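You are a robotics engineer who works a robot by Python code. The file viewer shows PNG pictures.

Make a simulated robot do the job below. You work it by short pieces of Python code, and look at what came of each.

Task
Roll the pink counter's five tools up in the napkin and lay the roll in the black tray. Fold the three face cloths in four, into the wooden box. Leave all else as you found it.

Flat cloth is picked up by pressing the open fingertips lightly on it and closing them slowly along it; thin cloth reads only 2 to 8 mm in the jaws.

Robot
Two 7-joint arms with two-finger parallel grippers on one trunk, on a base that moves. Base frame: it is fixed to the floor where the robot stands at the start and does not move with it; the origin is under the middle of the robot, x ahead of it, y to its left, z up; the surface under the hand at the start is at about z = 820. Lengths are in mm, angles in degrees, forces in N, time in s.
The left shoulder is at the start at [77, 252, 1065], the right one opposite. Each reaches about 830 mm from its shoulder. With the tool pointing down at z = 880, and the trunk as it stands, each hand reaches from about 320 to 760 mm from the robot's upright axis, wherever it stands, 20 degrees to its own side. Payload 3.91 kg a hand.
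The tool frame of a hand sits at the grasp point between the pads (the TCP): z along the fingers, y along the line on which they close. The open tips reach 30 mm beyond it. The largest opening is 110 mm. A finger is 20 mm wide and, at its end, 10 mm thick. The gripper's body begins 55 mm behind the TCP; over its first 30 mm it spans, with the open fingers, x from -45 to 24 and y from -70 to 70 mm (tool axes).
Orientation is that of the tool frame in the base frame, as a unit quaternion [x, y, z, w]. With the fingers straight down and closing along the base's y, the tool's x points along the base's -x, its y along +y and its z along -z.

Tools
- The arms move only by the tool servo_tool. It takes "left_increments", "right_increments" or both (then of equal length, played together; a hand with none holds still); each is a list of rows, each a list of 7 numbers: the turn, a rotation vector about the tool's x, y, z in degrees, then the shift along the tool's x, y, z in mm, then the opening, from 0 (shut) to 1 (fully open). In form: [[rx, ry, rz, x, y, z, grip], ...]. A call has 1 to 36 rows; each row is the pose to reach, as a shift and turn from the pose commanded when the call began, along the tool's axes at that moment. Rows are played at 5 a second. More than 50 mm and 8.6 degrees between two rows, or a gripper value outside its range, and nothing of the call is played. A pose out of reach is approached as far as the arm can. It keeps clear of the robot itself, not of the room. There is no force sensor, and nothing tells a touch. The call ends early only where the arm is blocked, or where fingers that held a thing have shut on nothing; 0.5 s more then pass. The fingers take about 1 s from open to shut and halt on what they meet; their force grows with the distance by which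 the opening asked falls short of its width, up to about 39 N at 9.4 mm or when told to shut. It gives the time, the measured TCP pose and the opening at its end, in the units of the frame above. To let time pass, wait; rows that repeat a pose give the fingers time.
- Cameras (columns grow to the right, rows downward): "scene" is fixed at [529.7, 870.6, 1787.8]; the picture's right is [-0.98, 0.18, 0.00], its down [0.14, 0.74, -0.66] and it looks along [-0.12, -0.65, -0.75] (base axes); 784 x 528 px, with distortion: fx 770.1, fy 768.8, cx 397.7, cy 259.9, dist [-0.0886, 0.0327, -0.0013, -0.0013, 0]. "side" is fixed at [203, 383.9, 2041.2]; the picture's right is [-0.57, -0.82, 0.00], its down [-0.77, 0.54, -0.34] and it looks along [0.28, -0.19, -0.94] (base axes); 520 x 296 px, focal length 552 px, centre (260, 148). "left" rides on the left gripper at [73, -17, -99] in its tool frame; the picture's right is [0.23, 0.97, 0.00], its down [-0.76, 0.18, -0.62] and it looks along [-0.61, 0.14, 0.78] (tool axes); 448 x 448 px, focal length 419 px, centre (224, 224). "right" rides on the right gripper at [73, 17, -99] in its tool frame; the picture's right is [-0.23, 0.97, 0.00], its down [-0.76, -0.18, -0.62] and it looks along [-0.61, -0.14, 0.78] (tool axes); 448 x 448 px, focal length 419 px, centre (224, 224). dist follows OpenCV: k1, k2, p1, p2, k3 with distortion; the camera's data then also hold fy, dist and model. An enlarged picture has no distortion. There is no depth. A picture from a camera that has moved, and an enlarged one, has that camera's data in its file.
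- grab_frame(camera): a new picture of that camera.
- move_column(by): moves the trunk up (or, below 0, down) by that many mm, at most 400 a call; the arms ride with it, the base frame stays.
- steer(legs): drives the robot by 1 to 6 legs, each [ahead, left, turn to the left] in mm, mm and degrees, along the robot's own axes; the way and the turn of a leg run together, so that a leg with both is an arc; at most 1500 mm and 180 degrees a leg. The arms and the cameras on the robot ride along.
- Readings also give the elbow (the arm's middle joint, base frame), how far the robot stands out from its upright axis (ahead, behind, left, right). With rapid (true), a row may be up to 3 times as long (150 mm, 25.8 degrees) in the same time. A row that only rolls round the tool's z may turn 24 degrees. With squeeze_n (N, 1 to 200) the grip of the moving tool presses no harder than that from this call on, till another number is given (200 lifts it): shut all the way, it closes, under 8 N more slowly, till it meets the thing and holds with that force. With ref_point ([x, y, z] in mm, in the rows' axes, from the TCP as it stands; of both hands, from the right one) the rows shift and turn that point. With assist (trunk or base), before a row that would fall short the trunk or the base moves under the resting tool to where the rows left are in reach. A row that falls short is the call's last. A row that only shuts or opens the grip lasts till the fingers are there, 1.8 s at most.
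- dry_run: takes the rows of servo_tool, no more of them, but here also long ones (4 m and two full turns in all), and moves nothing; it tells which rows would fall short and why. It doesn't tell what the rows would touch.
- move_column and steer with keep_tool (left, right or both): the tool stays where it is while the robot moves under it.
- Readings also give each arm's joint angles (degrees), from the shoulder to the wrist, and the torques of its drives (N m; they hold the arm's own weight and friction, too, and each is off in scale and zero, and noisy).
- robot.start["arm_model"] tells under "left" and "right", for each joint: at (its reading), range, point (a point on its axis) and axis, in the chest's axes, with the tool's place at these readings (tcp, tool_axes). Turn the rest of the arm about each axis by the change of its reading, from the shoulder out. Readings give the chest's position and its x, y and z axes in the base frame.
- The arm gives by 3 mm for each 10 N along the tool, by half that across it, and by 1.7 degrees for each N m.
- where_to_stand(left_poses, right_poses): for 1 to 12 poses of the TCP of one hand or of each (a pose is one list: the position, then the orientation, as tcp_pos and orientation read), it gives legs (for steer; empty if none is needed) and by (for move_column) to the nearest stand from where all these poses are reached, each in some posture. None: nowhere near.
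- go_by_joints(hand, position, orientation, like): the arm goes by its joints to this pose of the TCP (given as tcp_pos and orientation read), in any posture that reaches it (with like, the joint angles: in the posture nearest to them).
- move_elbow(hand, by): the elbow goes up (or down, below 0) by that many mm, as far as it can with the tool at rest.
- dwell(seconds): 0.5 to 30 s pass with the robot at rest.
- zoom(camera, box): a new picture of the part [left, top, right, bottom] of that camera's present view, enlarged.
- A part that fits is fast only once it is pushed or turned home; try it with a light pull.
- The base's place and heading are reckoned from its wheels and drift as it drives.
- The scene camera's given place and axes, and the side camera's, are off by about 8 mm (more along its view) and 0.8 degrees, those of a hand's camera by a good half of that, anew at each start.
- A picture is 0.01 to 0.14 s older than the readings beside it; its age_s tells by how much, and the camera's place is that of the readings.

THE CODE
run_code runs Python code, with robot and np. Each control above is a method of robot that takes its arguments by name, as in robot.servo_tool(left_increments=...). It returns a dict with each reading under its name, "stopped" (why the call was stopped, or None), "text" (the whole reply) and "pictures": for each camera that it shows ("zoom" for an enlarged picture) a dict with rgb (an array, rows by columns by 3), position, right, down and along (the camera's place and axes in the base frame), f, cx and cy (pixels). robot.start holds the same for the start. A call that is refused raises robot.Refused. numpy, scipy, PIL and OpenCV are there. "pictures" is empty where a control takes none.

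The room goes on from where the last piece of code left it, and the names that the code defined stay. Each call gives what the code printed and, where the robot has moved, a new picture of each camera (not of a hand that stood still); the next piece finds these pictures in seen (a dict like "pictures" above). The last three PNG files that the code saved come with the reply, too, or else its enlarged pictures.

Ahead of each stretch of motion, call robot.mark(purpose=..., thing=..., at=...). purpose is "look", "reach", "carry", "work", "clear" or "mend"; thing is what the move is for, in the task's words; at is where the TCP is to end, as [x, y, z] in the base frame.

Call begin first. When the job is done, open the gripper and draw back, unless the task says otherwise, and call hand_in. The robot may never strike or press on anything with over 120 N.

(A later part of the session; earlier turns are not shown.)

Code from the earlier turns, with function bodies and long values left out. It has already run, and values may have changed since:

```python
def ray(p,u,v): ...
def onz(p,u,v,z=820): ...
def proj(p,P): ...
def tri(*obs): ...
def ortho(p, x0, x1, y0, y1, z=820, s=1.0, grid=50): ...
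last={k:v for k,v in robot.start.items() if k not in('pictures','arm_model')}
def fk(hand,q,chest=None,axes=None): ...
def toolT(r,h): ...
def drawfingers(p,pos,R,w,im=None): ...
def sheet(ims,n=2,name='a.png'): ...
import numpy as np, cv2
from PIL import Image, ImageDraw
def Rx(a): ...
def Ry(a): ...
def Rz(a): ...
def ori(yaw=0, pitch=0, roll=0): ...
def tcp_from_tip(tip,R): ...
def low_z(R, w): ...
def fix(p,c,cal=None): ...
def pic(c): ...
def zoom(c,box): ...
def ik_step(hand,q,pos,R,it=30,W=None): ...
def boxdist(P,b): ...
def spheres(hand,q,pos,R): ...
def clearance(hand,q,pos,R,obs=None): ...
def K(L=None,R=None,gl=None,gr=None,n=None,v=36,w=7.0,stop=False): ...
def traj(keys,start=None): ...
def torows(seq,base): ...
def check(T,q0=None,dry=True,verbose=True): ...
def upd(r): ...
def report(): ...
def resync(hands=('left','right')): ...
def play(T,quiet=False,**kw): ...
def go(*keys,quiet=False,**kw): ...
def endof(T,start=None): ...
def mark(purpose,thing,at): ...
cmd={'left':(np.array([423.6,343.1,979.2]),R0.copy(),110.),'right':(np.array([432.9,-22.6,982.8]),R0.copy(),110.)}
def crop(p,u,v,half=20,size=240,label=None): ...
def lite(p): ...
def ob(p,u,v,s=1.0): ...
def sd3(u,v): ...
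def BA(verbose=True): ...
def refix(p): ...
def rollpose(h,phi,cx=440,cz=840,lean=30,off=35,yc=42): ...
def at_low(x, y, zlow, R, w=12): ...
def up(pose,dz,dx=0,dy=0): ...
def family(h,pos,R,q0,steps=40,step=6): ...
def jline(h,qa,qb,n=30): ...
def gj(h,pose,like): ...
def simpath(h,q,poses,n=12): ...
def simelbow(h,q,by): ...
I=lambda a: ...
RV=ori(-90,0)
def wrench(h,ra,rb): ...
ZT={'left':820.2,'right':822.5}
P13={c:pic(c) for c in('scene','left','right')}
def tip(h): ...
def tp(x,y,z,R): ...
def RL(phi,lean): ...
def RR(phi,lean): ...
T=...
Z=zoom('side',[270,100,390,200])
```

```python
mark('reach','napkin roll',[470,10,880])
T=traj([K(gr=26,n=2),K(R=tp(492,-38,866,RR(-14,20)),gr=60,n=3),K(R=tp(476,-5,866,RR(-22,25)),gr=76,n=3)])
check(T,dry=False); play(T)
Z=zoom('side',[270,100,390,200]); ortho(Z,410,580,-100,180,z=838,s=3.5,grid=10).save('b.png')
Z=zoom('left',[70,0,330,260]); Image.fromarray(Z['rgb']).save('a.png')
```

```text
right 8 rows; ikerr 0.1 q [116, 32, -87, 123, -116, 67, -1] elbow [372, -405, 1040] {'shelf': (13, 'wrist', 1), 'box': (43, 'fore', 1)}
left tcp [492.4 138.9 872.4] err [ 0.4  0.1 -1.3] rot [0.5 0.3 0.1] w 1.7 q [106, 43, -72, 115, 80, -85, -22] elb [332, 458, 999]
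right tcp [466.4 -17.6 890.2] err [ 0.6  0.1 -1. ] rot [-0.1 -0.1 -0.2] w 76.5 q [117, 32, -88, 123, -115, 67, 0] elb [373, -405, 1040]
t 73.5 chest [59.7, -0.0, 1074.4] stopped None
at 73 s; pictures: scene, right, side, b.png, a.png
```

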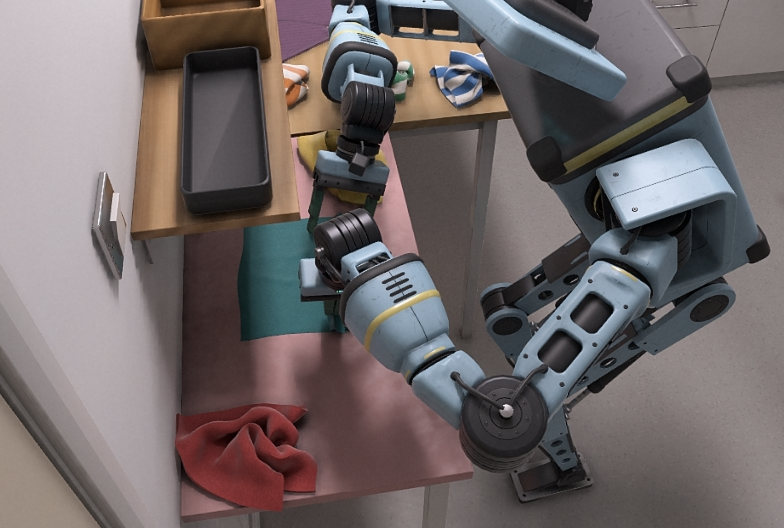

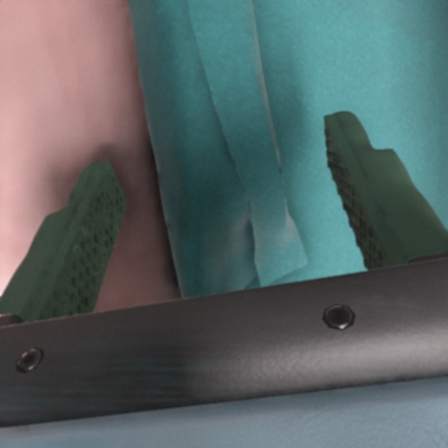

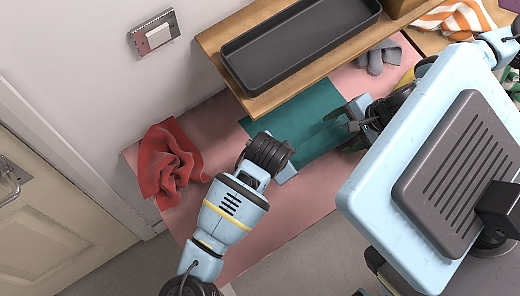

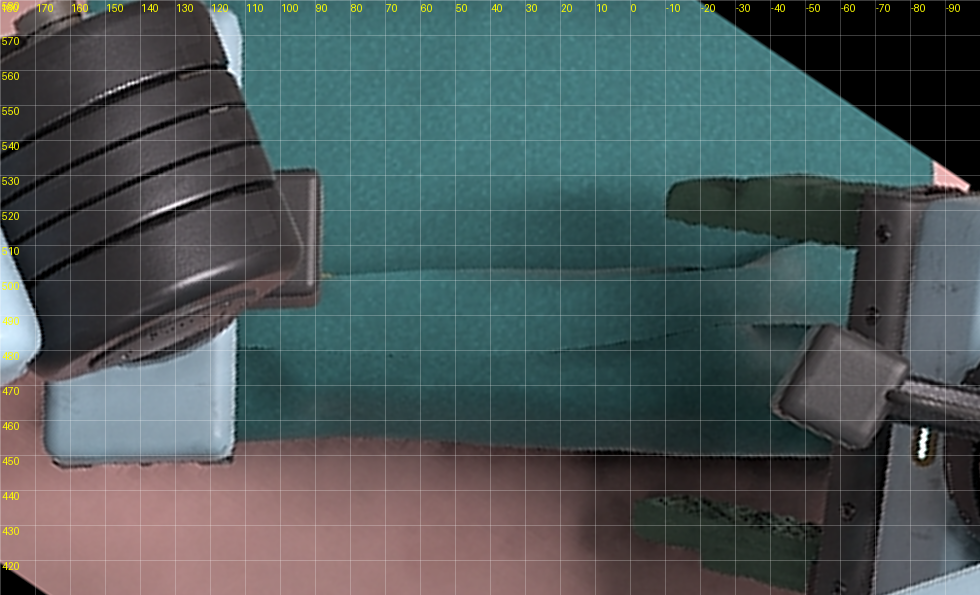

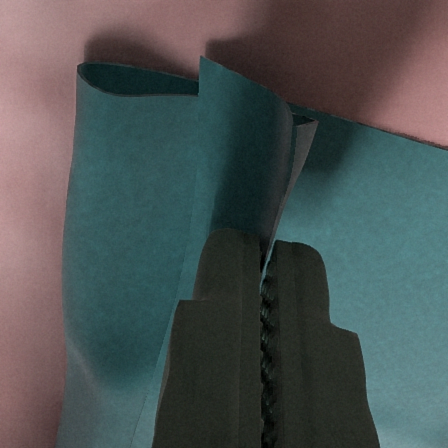

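```python
T=traj([K(gl=14,L=tp(502,131,844,RL(-12,17)),n=2),K(L=tp(512,128,846,RL(-16,20)),gl=24,n=2),K(L=tp(502,120,868,RL(-18,24)),gl=45,n=3),K(L=tp(476,100,868,RL(-15,25)),gl=70,n=3)])
check(T,dry=False); play(T)
Z=zoom('side',[270,100,390,200]); ortho(Z,410,580,-100,180,z=838,s=3.5,grid=10).save('b.png')
Z=zoom('scene',[270,215,390,345]); Image.fromarray(Z['rgb']).save('a.png')
```

```text
left 10 rows; ikerr 0.2 q [103, 46, -68, 124, 77, -75, -19] elbow [316, 474, 993] {'shelf': (21, 'wrist', 0)}
left tcp [469.2 113.2 893. ] err [ 0.2  0.5 -1.3] rot [0.1 0.3 0.3] w 70.4 q [103, 46, -69, 124, 77, -75, -18] elb [316, 474, 994]
right tcp [466.1 -17.4 890.9] err [ 0.3  0.3 -0.3] rot [-0.  -0.  -0.1] w 76.5 q [117, 32, -88, 123, -115, 67, 0] elb [373, -405, 1041]
t 76.0 chest [59.5, -0.0, 1074.9] stopped None
at 76 s; pictures: scene, left, side, b.png, a.png
```

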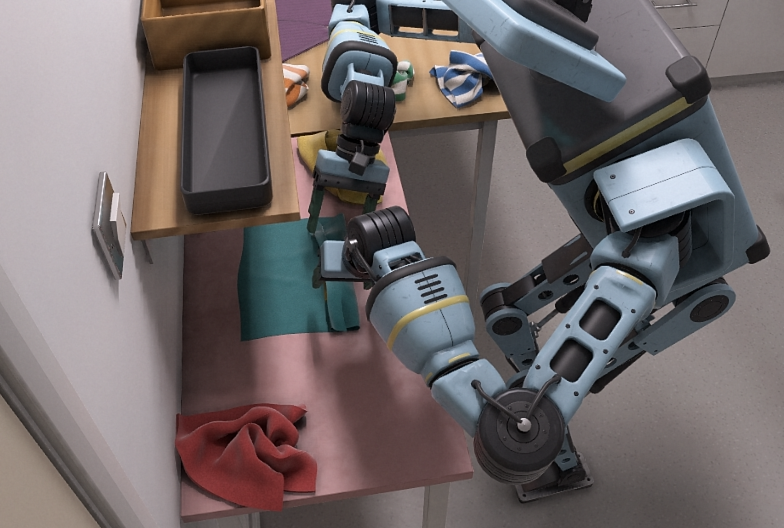

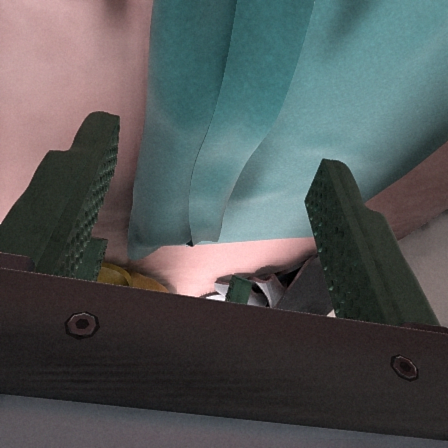

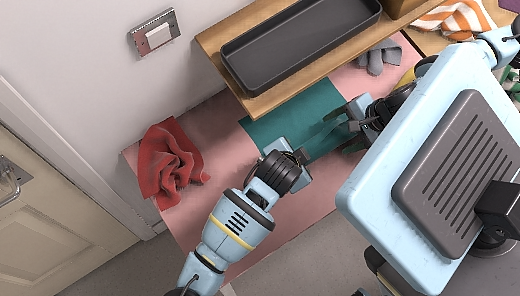

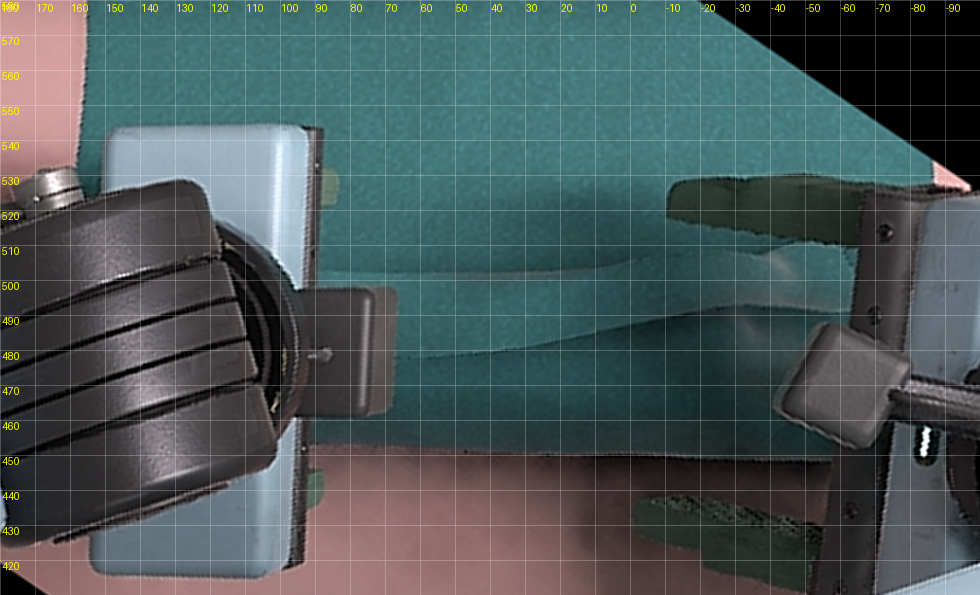

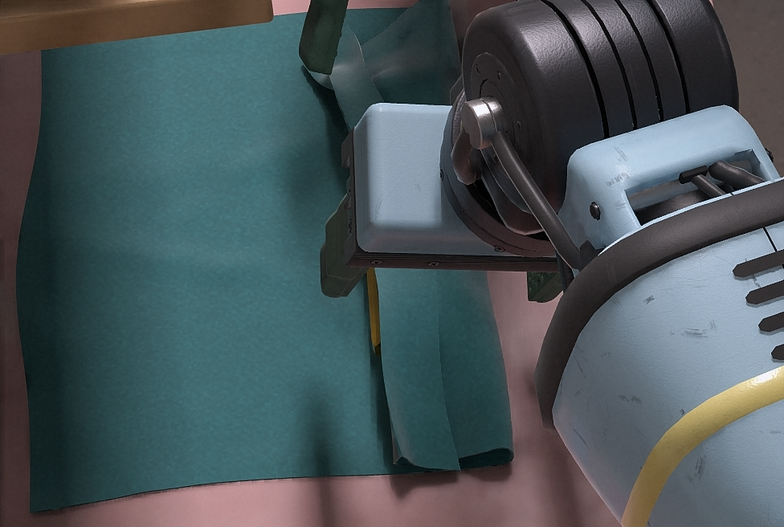

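```python
def astride(h,xf,y,zlow,phi,lean,w):
    # front pad's tip edge at xf, lowest fingertip corner at zlow
    R=(RL if h=='left' else RR)(phi,lean)
    p=np.zeros(3); f=R@np.array([0,w/2,30.]); p[0]=xf-f[0]; p[1]=y-f[1]; p[2]=zlow-low_z(R,w); return (p,R)
YL,YR=76,8
def both(xf,z,phi,w,n): return K(L=astride('left',xf,YL,z,phi,25,w),R=astride('right',xf+2.5,YR,z+2.3,phi,25,w),gl=w,gr=w,n=n)
mark('reach','napkin roll',astride('left',507,YL,823,0,25,68)[0])
T=traj([both(495,852,-3,68,4),both(496,840,0,68,2),both(504,833,0,68,2),both(508,823.0,0,68,2)])
check(T); play(T)
Z=zoom('side',[270,100,390,200]); ortho(Z,410,580,-100,180,z=838,s=3.5,grid=10).save('b.png')
Z=zoom('scene',[270,215,390,345]); Image.fromarray(Z['rgb']).save('a.png')
```

```text
left 10 rows; ikerr 0.2 q [101, 39, -71, 112, 86, -77, -21] elbow [337, 441, 976] {'shelf': (23, 'wrist', 7)}
right 10 rows; ikerr 0.1 q [114, 27, -86, 106, -92, 68, -13] elbow [382, -379, 1021] {'shelf': (20, 'wrist', 7), 'box': (50, 'fore', 7)}
dry: every row is in reach
left tcp [474.9  89.2 853.4] err [ 0.9  0.5 -1. ] rot [0.3 0.3 0.3] w 67.3 q [101, 39, -70, 112, 86, -78, -21] elb [338, 440, 974]
right tcp [476.3  -4.1 856.5] err [-0.2  0.6 -0.2] rot [ 0.1 -0.  -0.3] w 68.3 q [113, 27, -85, 106, -92, 68, -13] elb [382, -379, 1016]
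t 78.5 chest [59.5, -0.1, 1074.9] stopped None
at 79 s; pictures: scene, right, left, side, b.png, a.png
```

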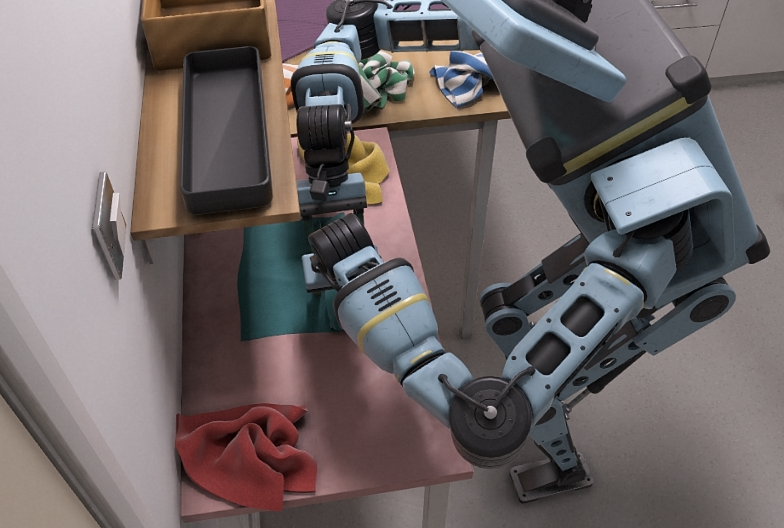

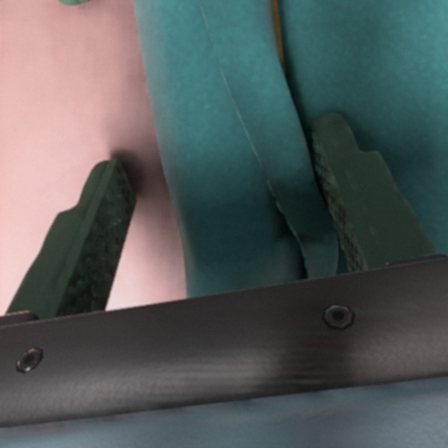

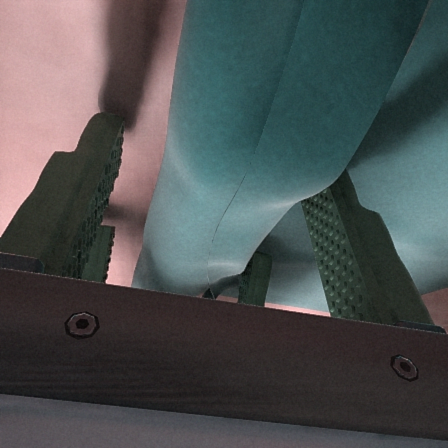

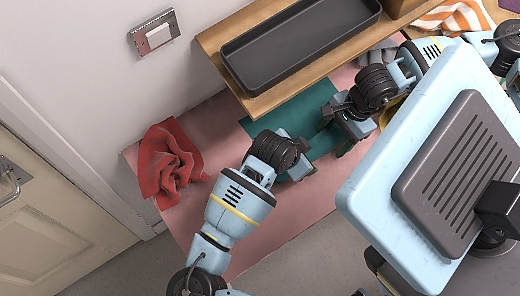

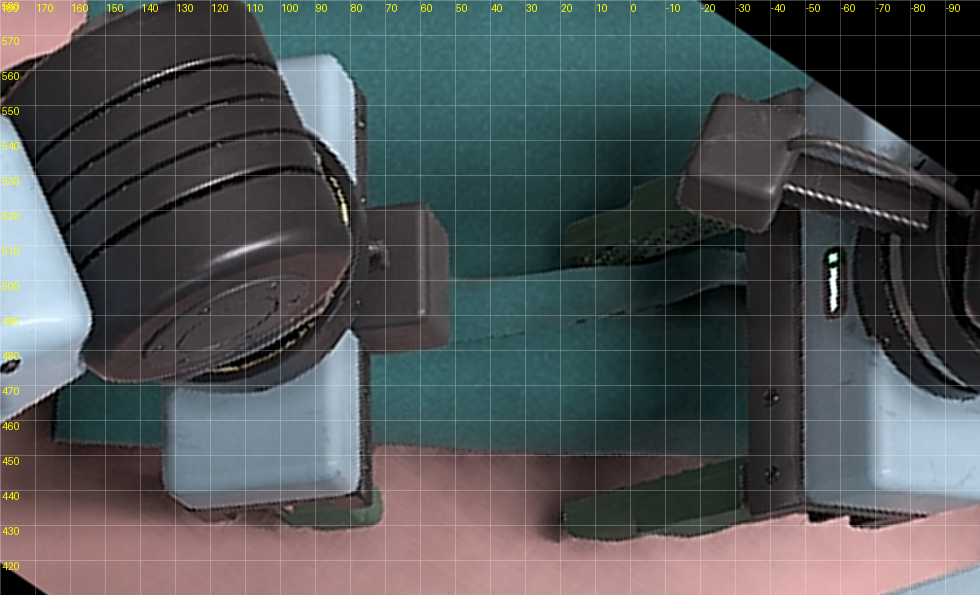

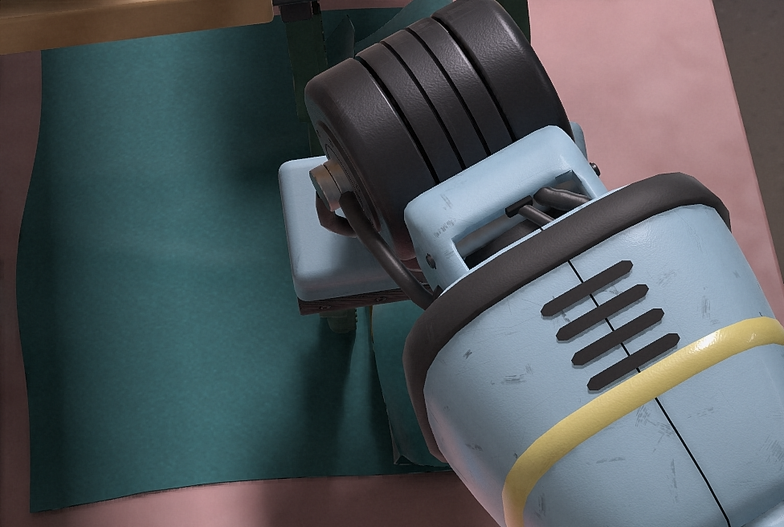

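```python
mark('work','napkin roll',cmd['left'][0]+[5,0,0])
go(K(L=up(cmd['left'],0.8,4.5),R=up(cmd['right'],0,4.5),gl=40,gr=40,n=7),K(gl=0,gr=0,n=1),K(n=2),squeeze_n=10)
Z=zoom('side',[270,100,390,200]); ortho(Z,410,580,-100,180,z=838,s=3.5,grid=10).save('b.png')
```

```text
left tcp [479.1  89.  854.6] err [ 0.6  0.3 -0.6] rot [ 0.3  0.5 -0.2] w 44.5 q [101, 39, -70, 110, 87, -78, -22] elb [339, 438, 974]
right tcp [481.7  -5.  857.1] err [ 0.7 -0.3  0.4] rot [ 0.4 -0.3 -0.6] w 44.5 q [113, 27, -85, 105, -92, 68, -14] elb [382, -379, 1016]
t 81.8 chest [59.3, -0.1, 1074.9] stopped None
at 82 s; pictures: scene, right, left, side, b.png
```

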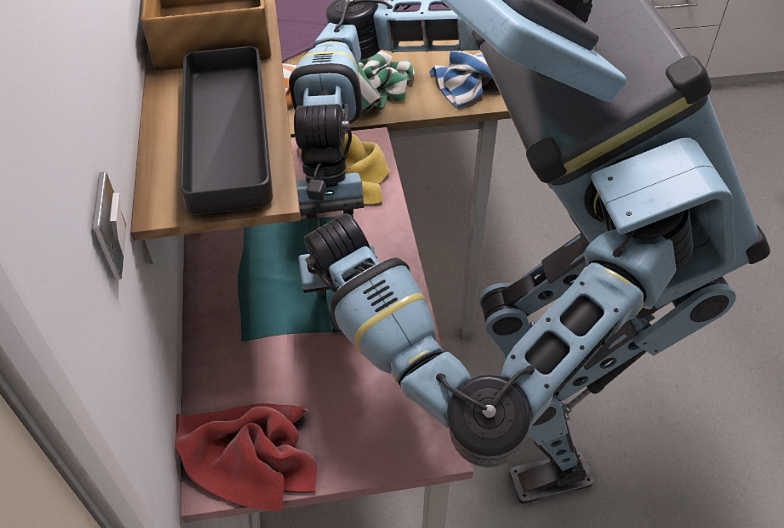

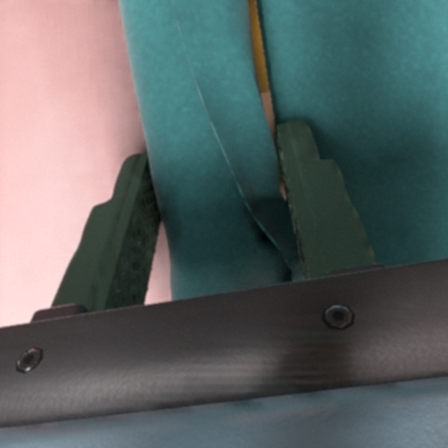

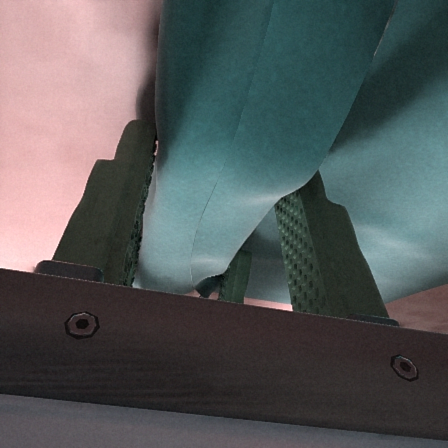

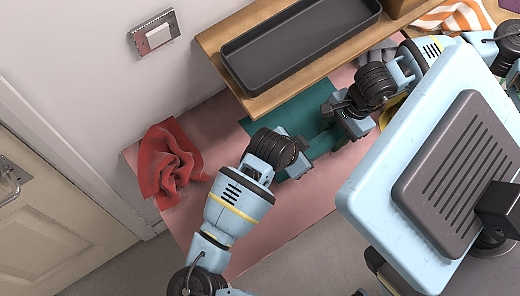

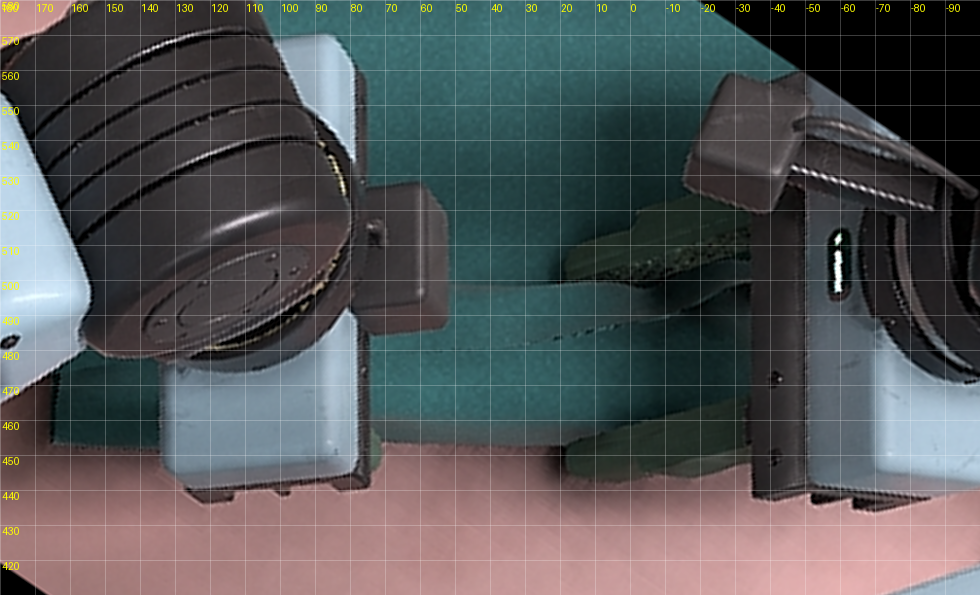

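```python
OFF={'left':np.array([0,0,0.]),'right':np.array([2.3,0,2.3])}   # told coordinates of each arm minus the left's
def lowest(pose,w):
    p,R=pose; pts=[]
    for s in(-1,1):
        for a in(-10,10): pts+=[[a,s*w/2,30],[a,s*(w/2+7),30],[a,s*(w/2+10),25],[a,s*(w/2+15),11]]
        for a in(-45,24): pts+=[[a,s*70,-55],[a,s*70,-85]]
    return min((p+R@np.array(x,float))[2] for x in pts)
def turned(pose,c0,dphi,c1):
    Q=Ry(dphi); p=pose[0]-np.array([c0[0],0,c0[1]])
    return (Q@p+np.array([c1[0],0,c1[1]]),Q@pose[1])
G0={h:(cmd[h][0].copy(),cmd[h][1].copy()) for h in('left','right')}
keys=[]
for dphi,cx in((10,466),(20,450),(30,438),(42,430),(55,428)):
    ps={h:turned(G0[h],(479+OFF[h][0],832+OFF[h][2]),dphi,(cx+OFF[h][0],832+OFF[h][2])) for h in G0}
    dz=max(ZT[h]+3.0-lowest(ps[h],45) for h in ps)
    print(dphi,cx,832+dz)
    keys.append(K(L=up(ps['left'],dz),R=up(ps['right'],dz),n=2))
T=traj(keys); check(T)
```

```text
10 466 837.1337965649843
20 450 841.6442217721827
30 438 845.5942286340601
42 430 849.4269171349753
55 428 852.2814276203981
left 10 rows; ikerr 0.0 q [99, 28, -70, 80, 127, -102, -19] elbow [364, 381, 952] {'shelf': (9, 'wrist', 2), 'counter': (11, 'body', 9), 'tray': (44, 'wrist', 4)}
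right 10 rows; ikerr 0.0 q [105, 17, -79, 74, -49, 95, -19] elbow [390, -321, 973] {'shelf': (7, 'wrist', 2), 'counter': (13, 'body', 9), 'tray': (39, 'wrist', 4), 'box': (37, 'fore', 4)}
dry: every row is in reach
at 82 s; pictures: scene, side
```

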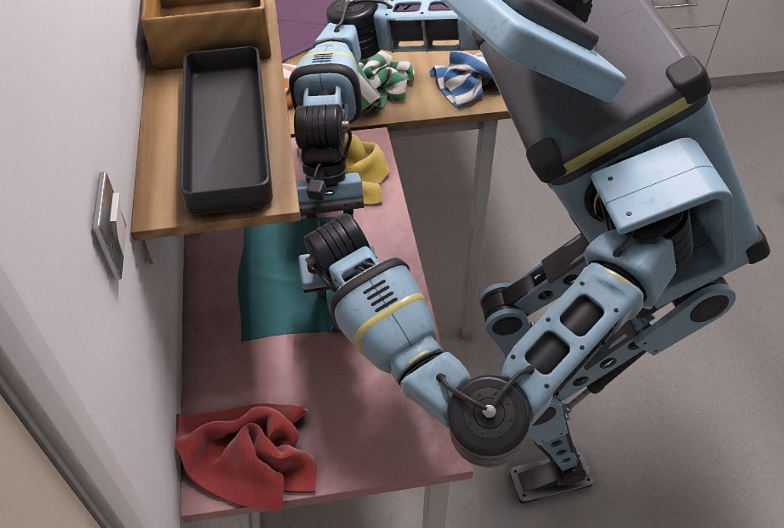

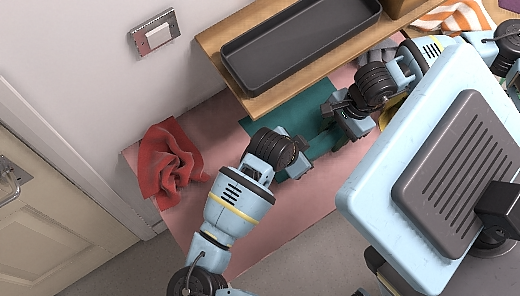

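```python
keys=[]
for dphi,cx,n in((3,456,2),(12,430,2),(25,420,2),(40,422,3),(55,426,3)):
    ps={h:turned(G0[h],(479+OFF[h][0],832+OFF[h][2]),dphi,(cx+OFF[h][0],832+OFF[h][2])) for h in G0}
    dz=max(ZT[h]+3.0-lowest(ps[h],45) for h in ps)
    keys.append(K(L=up(ps['left'],dz),R=up(ps['right'],dz),n=n))
T=traj(keys); check(T,dry=False)
mark('work','napkin roll',keys[-1]['left'][0])
play(T)
Z=zoom('side',[270,100,400,230]); Image.fromarray(Z['rgb']).save('b.png')
Z=zoom('scene',[290,215,430,345]); Image.fromarray(Z['rgb']).save('a.png')
```

```text
left 12 rows; ikerr 0.1 q [99, 28, -71, 81, 127, -102, -19] elbow [363, 382, 952] {'shelf': (18, 'wrist', 5), 'counter': (11, 'body', 11), 'tray': (52, 'wrist', 7)}
right 12 rows; ikerr 0.1 q [105, 17, -80, 74, -49, 94, -19] elbow [390, -322, 973] {'shelf': (16, 'wrist', 5), 'counter': (13, 'body', 11), 'tray': (48, 'wrist', 7), 'box': (46, 'fore', 6)}
left tcp [445.8  89.1 865.2] err [ 1.1  0.4 -0.8] rot [ 0.1  0.2 -0. ] w 43.9 q [98, 27, -69, 81, 126, -103, -18] elb [362, 380, 948]
right tcp [447.1  -4.7 867.6] err [ 0.6 -0.  -0.1] rot [-0.  -0.1 -0.2] w 43.2 q [105, 17, -79, 74, -49, 94, -18] elb [390, -322, 972]
t 84.7 chest [59.5, -0.2, 1075.0] stopped None
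at 85 s; pictures: scene, right, left, side, b.png, a.png
```

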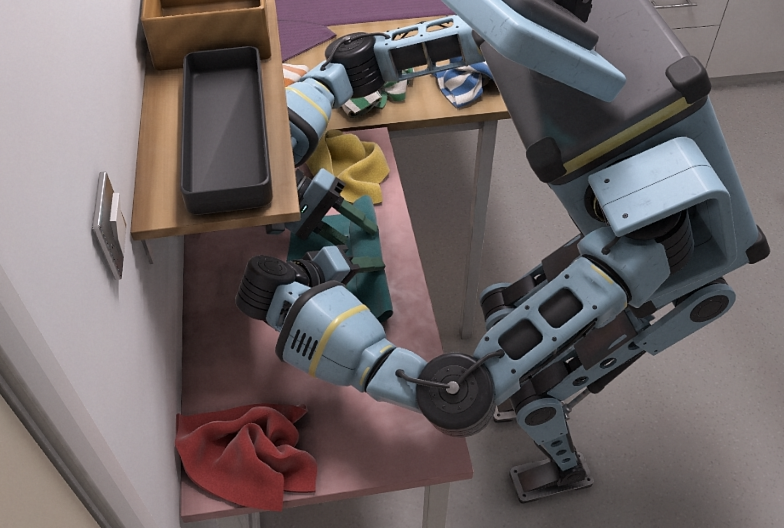

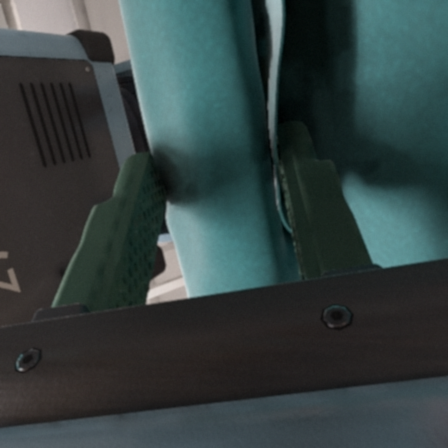

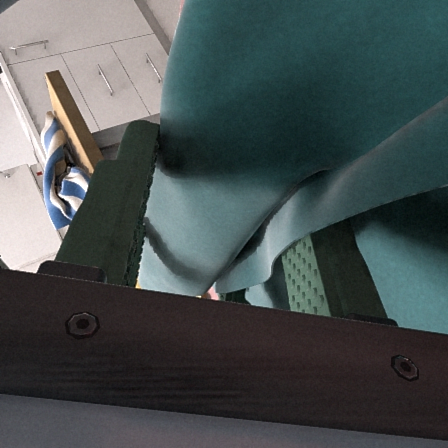

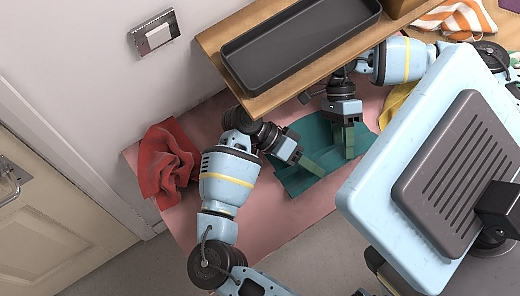

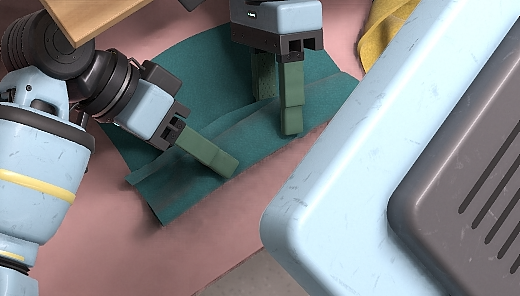

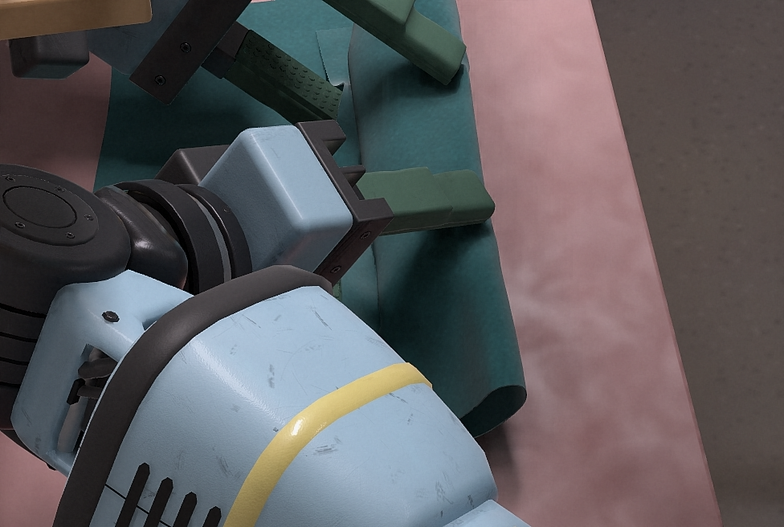

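```python
def padtips(pose,w):
    p,R=pose; return (p+R@[0,w/2,30])[[0,2]],(p+R@[0,-w/2,30])[[0,2]]
print(padtips(cmd['left'],44),padtips(cmd['right'],44))
def byfront(h,xf,zf,phi,w,lean=25,y=None):
    R=(RL if h=='left' else RR)(phi,lean); f=R@np.array([0,w/2,30.])
    y={'left':YL,'right':YR}[h] if y is None else y
    return (np.array([xf,y,zf])+OFF[h]-f,R)
def KH(h,pose,w,**kw): return K(L=pose,gl=w,**kw) if h=='left' else K(R=pose,gr=w,**kw)
f0=padtips(cmd['left'],44)[0]
seq=[(f0[0],f0[1]-0.3,55,56,2),(f0[0]+14,f0[1]+3,44,62,2),(456,832,25,68,3),(462,831,8,70,3),(462,838,-9,66,3)]
keys=[]
for xf,zf,phi,w,n in seq:
    ps=byfront('left',xf,zf,phi,w); dz=max(0,ZT['left']+2.6-lowest(ps,w)); ps=up(ps,dz)
    print(phi,padtips(ps,w),round(lowest(ps,w),1)); keys.append(KH('left',ps,w,n=n))
T=traj(keys); check(T); print([round(lowest((p,R),g),1) for p,R,g in T['left']])
```

```text
Traceback (most recent call last):
  File "code44", line 4, in <module>
    print(padtips(cmd['left'],44),padtips(cmd['right'],44))
          ~~~~~~~^^^^^^^^^^^^^^^^
  File "code44", line 3, in padtips
    p,R=pose; return (p+R@[0,w/2,30])[[0,2]],(p+R@[0,-w/2,30])[[0,2]]
    ^^^
ValueError: too many values to unpack (expected 2)
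at 85 s; pictures: none, as the robot has not moved
```

```python
def padtips(pose,w):
    p,R=pose[:2]; return (p+R@[0,w/2,30])[[0,2]],(p+R@[0,-w/2,30])[[0,2]]
print(padtips(cmd['left'],44),padtips(cmd['right'],44))
def byfront(h,xf,zf,phi,w,lean=25,y=None):
    R=(RL if h=='left' else RR)(phi,lean); f=R@np.array([0,w/2,30.])
    y={'left':YL,'right':YR}[h] if y is None else y
    return (np.array([xf,y,zf])+OFF[h]-f,R)
def KH(h,pose,w,**kw): return K(L=pose,gl=w,**kw) if h=='left' else K(R=pose,gr=w,**kw)
f0=padtips(cmd['left'],44)[0]
seq=[(f0[0],f0[1]-0.3,55,56,2),(f0[0]+14,f0[1]+3,44,62,2),(456,832,25,68,3),(461,831,8,68,3),(459,837,-8,62,3)]
keys=[]
for xf,zf,phi,w,n in seq:
    ps=byfront('left',xf,zf,phi,w); dz=max(0,ZT['left']+2.6-lowest(ps,w)); ps=up(ps,dz)
    print(phi,padtips(ps,w),round(lowest(ps,w),1)); keys.append(KH('left',ps,w,n=n))
T=traj(keys); check(T,dry=False); print([round(lowest((p,R),g),1) for p,R,g in T['left']])
```

```text
(array([435.1, 832.4]), array([409.8, 868.4])) (array([436.8, 834.1]), array([411.6, 870.1]))
55 (array([435.1, 832.1]), array([403., 878.])) 823.9
44 (array([449.1, 835.4]), array([404.5, 878.5])) 827.5
25 (array([456., 832.]), array([394.4, 860.7])) 825.2
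8 (array([461., 831.]), array([393.7, 840.5])) 825.8
-8 (array([459., 837.]), array([397.6, 828.4])) 823.2
left 13 rows; ikerr 0.0 q [99, 44, -71, 128, 75, -76, -12] elbow [320, 461, 972] {'shelf': (10, 'wrist', 6), 'counter': (13, 'body', 0), 'tray': (42, 'wrist', 5)}
[np.float64(832.7), np.float64(823.9), np.float64(826.1), np.float64(827.5), np.float64(826.8), np.float64(825.8), np.float64(825.2), np.float64(825.1), np.float64(824.9), np.float64(825.8), np.float64(828.6), np.float64(825.9), np.float64(823.2)]
at 85 s; pictures: none, as the robot has not moved
```

```python
def loosen(h): cmd[h]=(cmd[h][0],cmd[h][1],float(last[h+'_gripper_width']))
loosen('left')
keys=[]
for (xf,zf,phi,w,n),ln in zip(seq,(25,28,31,30,28)):
    ps=byfront('left',xf,zf,phi,w,lean=ln); dz=max(0,ZT['left']+2.8-lowest(ps,w)); ps=up(ps,dz); keys.append(KH('left',ps,w,n=n))
T=traj(keys); check(T,dry=False)
mark('reach','napkin roll',keys[-1]['left'][0])
play(T)
Z=zoom('side',[270,100,400,230]); Image.fromarray(Z['rgb']).save('b.png')
Z=zoom('scene',[290,215,430,345]); Image.fromarray(Z['rgb']).save('a.png')
```

```text
left 13 rows; ikerr 0.0 q [97, 45, -69, 128, 76, -73, -14] elbow [311, 468, 966] {'shelf': (21, 'wrist', 6), 'counter': (13, 'body', 0), 'tray': (54, 'wrist', 4)}
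left tcp [425.4  90.5 858.1] err [ 0.8  0.4 -1.1] rot [0.  0.4 0.1] w 62.9 q [97, 45, -70, 128, 76, -73, -14] elb [312, 469, 968]
right tcp [447.2  -4.2 867.5] err [ 0.7  0.5 -0.2] rot [ 0.  -0.2 -0.1] w 43.2 q [105, 17, -79, 74, -49, 94, -19] elb [390, -322, 972]
t 88.2 chest [59.5, -0.0, 1075.4] stopped None
at 88 s; pictures: scene, left, side, b.png, a.png
```

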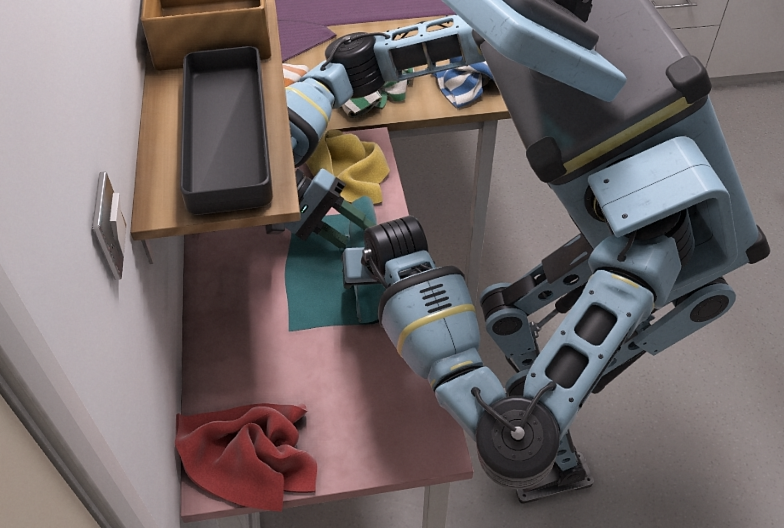

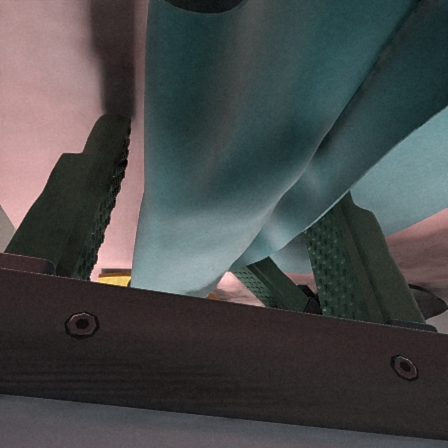

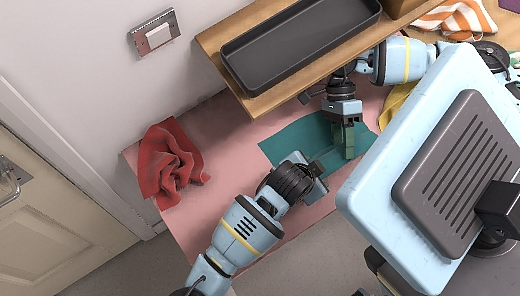

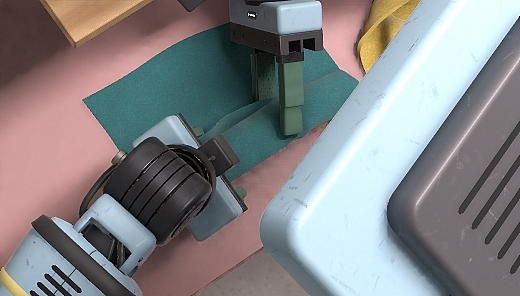

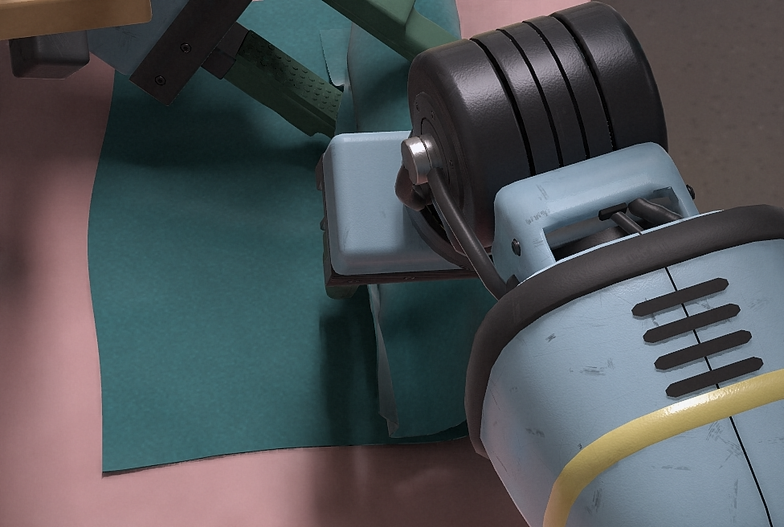

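```python
mark('work','napkin roll',cmd['left'][0])
go(K(L=up(cmd['left'],0.3,-2),gl=40,n=5),K(gl=0,n=1),K(n=1),squeeze_n=7)
loosen('right')
f0=padtips(cmd['right'],43.2)[0]-OFF['right'][[0,2]]
seqR=[(f0[0],f0[1]-0.3,55,56,2),(f0[0]+14,f0[1]+3,44,62,2),(456,832,25,68,3),(459,831,8,66,3)]
keys=[]
for (xf,zf,phi,w,n),ln in zip(seqR,(25,28,31,30,28)):
    ps=byfront('right',xf,zf,phi,w,lean=ln); dz=max(0,ZT['right']+2.8-lowest(ps,w)); ps=up(ps,dz); keys.append(KH('right',ps,w,n=n))
T=traj(keys); check(T,dry=False)
play(T)
Z=zoom('side',[270,100,400,230]); Image.fromarray(Z['rgb']).save('b.png')
Z=zoom('scene',[290,195,430,345]); Image.fromarray(Z['rgb']).save('a.png')
```

```text
left tcp [423.   90.5 858.7] err [ 0.4  0.4 -0.8] rot [0.  0.1 0.1] w 33.7 q [97, 46, -70, 128, 76, -73, -13] elb [311, 469, 968]
right tcp [447.2  -4.3 867.5] err [ 0.7  0.4 -0.2] rot [ 0.1 -0.1 -0.2] w 43.5 q [105, 17, -79, 74, -49, 94, -18] elb [390, -322, 972]
t 91.5 chest [59.5, -0.1, 1075.4] stopped None
right 10 rows; ikerr 0.0 q [110, 31, -83, 112, -86, 66, -10] elbow [371, -398, 1007] {'shelf': (18, 'wrist', 6), 'counter': (15, 'body', 0), 'tray': (46, 'wrist', 4), 'box': (45, 'fore', 4)}
left tcp [423.2  90.6 858.5] err [ 0.6  0.5 -1. ] rot [0.  0.1 0.1] w 27.2 q [97, 46, -70, 128, 76, -73, -14] elb [311, 470, 967]
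right tcp [432.6  -6.1 863.6] err [ 0.4  0.9 -0. ] rot [ 0.  -0.2 -0.3] w 66.6 q [110, 31, -83, 112, -86, 66, -10] elb [372, -398, 1006]
t 93.9 chest [59.5, -0.1, 1074.9] stopped None
at 94 s; pictures: scene, right, left, side, b.png, a.png
```

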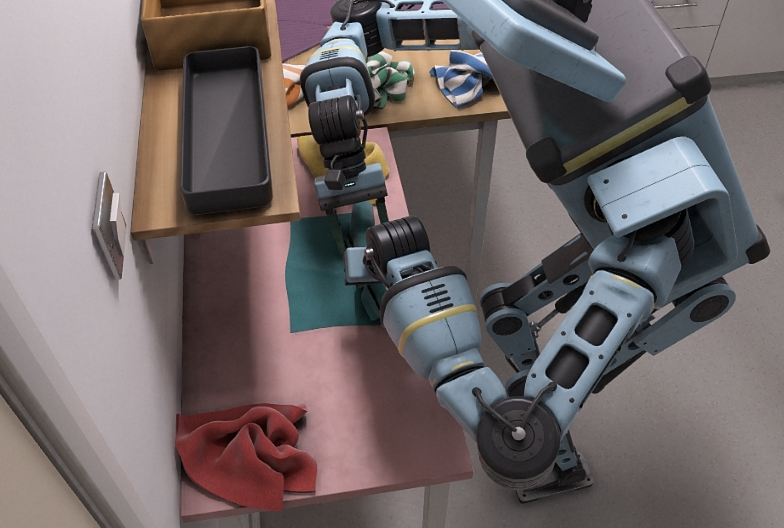

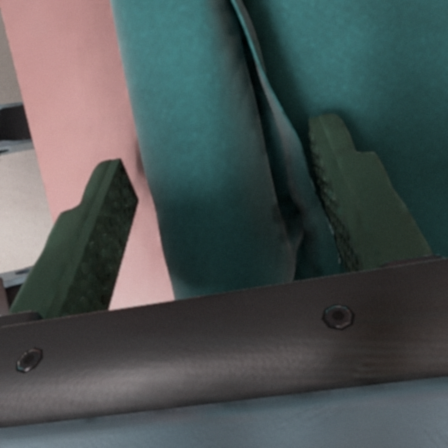

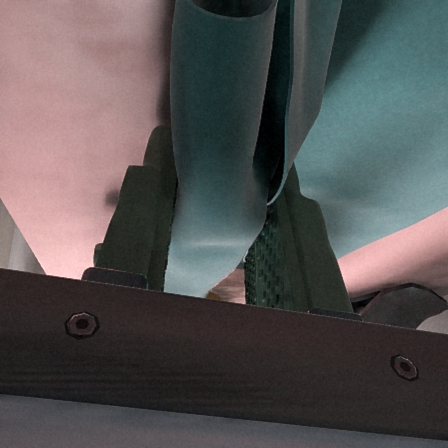

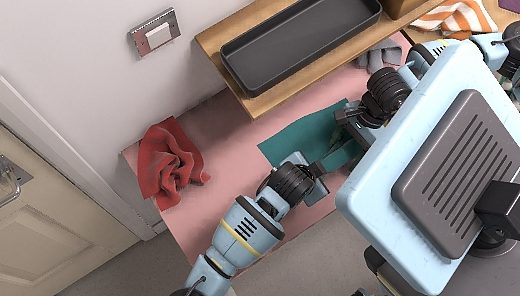

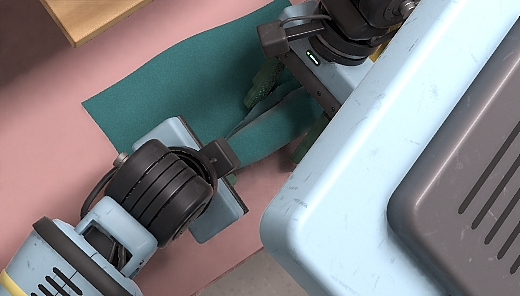

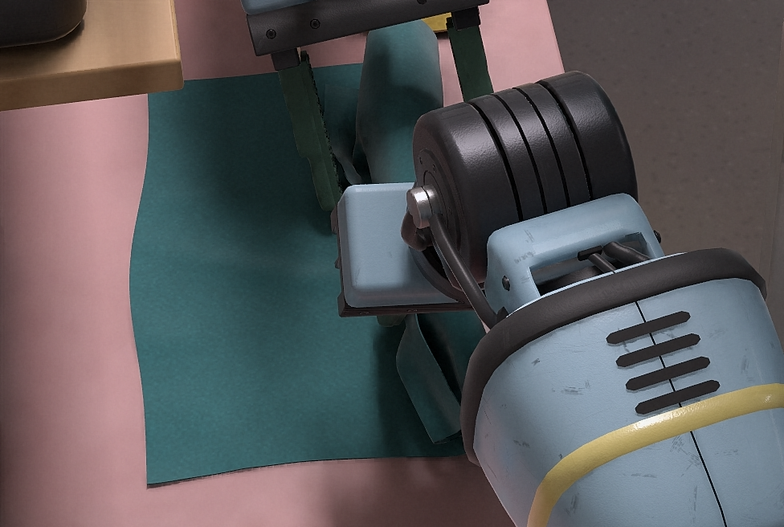

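```python
def phi_of(h):
    y=cmd[h][1][:,1]; return float(np.degrees(np.arctan2(-y[2],y[0])))
def turnplan(h,c0,phi1,cx,n,w,margin=3.0,zmin=0):
    G=(cmd[h][0].copy(),cmd[h][1].copy()); ph0=phi_of(h); out=[]
    c0=np.array(c0)+OFF[h][[0,2]]
    for t in np.linspace(0,1,n+1)[1:]:
        ps=turned(G,c0,(phi1-ph0)*t,(c0[0]+(cx+OFF[h][0]-c0[0])*t,c0[1]))
        dz=max(ZT[h]+margin-lowest(ps,w),zmin-(c0[1]-OFF[h][2])); out.append((up(ps,dz),c0[1]-OFF[h][2]+dz))
    return out
def around(h,cx,phi,w,lean=28,margin=2.8,cz=845):
    # fingers astride a roll centred at cx,cz, as deep as the counter allows (tips at most 24 mm past the centre)
    R=(RL if h=='left' else RR)(phi,lean); d=Ry(phi)@np.array([0,0,-1.]); y={'left':YL,'right':YR}[h]
    for depth in np.arange(24,-30,-0.5):
        ps=(np.array([cx,y,cz])+OFF[h]+d*depth-30*R[:,2],R)
        if lowest(ps,w)>=ZT[h]+margin: break
    return ps,depth
print(phi_of('left'),phi_of('right'))
tl=turnplan('left',(426,847),52,422,4,27)
print([round(z,1) for _,z in tl])
keys=[]
for (ps,z),ph in zip(tl,(2,-4,-10,-14)):
    pr,dep=around('right',424,ph,68,cz=z); print(ph,dep,padtips(pr,68))
    keys.append(K(L=ps,R=pr,gr=68,n=3))
T=traj(keys); check(T,dry=True)
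```

```text
-8.000000000000002 8.000000000000005
[np.float64(843.7), np.float64(847.3), np.float64(849.2), np.float64(849.4)]
2 14.5 (array([459.8, 830.4]), array([391.8, 832.7]))
-4 16.5 (array([461.4, 835.5]), array([393.5, 830.8]))
-10 14.5 (array([462.3, 843.2]), array([395.3, 831.3]))
-14 12.0 (array([462.2, 848.3]), array([396.2, 831.8]))
left 12 rows; ikerr 0.0 q [96, 31, -69, 88, 125, -97, -18] elbow [350, 402, 944] {'shelf': (28, 'wrist', 5), 'counter': (6, 'body', 11)}
right 12 rows; ikerr 0.2 q [113, 32, -88, 126, -113, 65, 3] elbow [371, -404, 1019] {'shelf': (46, 'wrist', 0)}
dry: every row is in reach
at 94 s; pictures: scene, side
```

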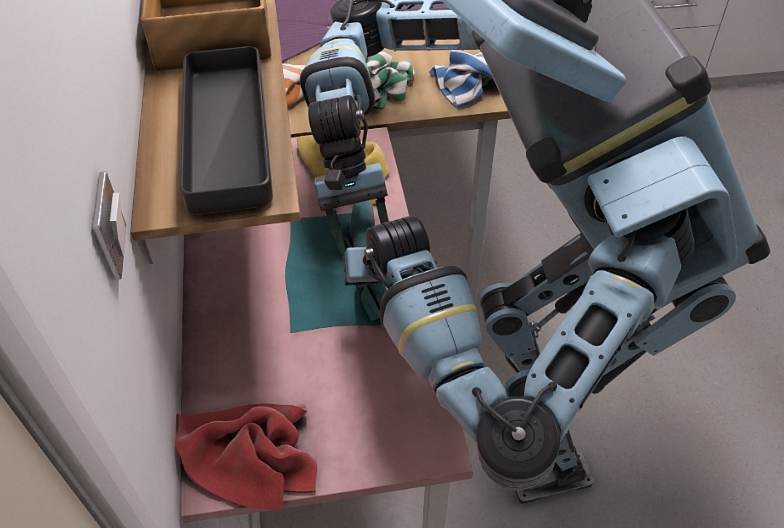

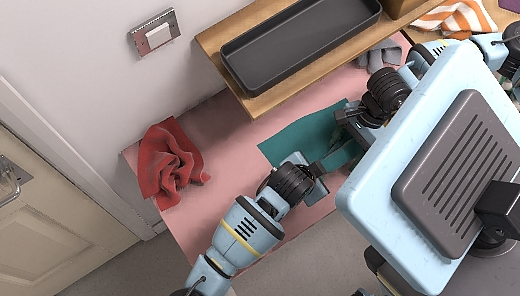

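```python
mark('work','napkin roll',keys[-1]['left'][0])
play(T)
def look():
    Z=zoom('side',[270,100,400,230]); Image.fromarray(Z['rgb']).save('b.png')
    Z=zoom('scene',[290,195,430,345]); Image.fromarray(Z['rgb']).save('a.png')
look()
```

```text
left tcp [432.3  90.7 858.3] err [ 1.2  0.6 -0.3] rot [0.1 0.4 0.2] w 26.5 q [96, 31, -69, 88, 126, -97, -18] elb [350, 402, 945]
right tcp [423.5  -5.8 865.2] err [ 0.7  0.3 -0.5] rot [ 0.1 -0.2 -0.3] w 66.6 q [114, 32, -88, 126, -113, 65, 3] elb [372, -403, 1021]
t 97.0 chest [59.5, -0.2, 1074.8] stopped None
at 97 s; pictures: scene, right, left, side, b.png, a.png
```

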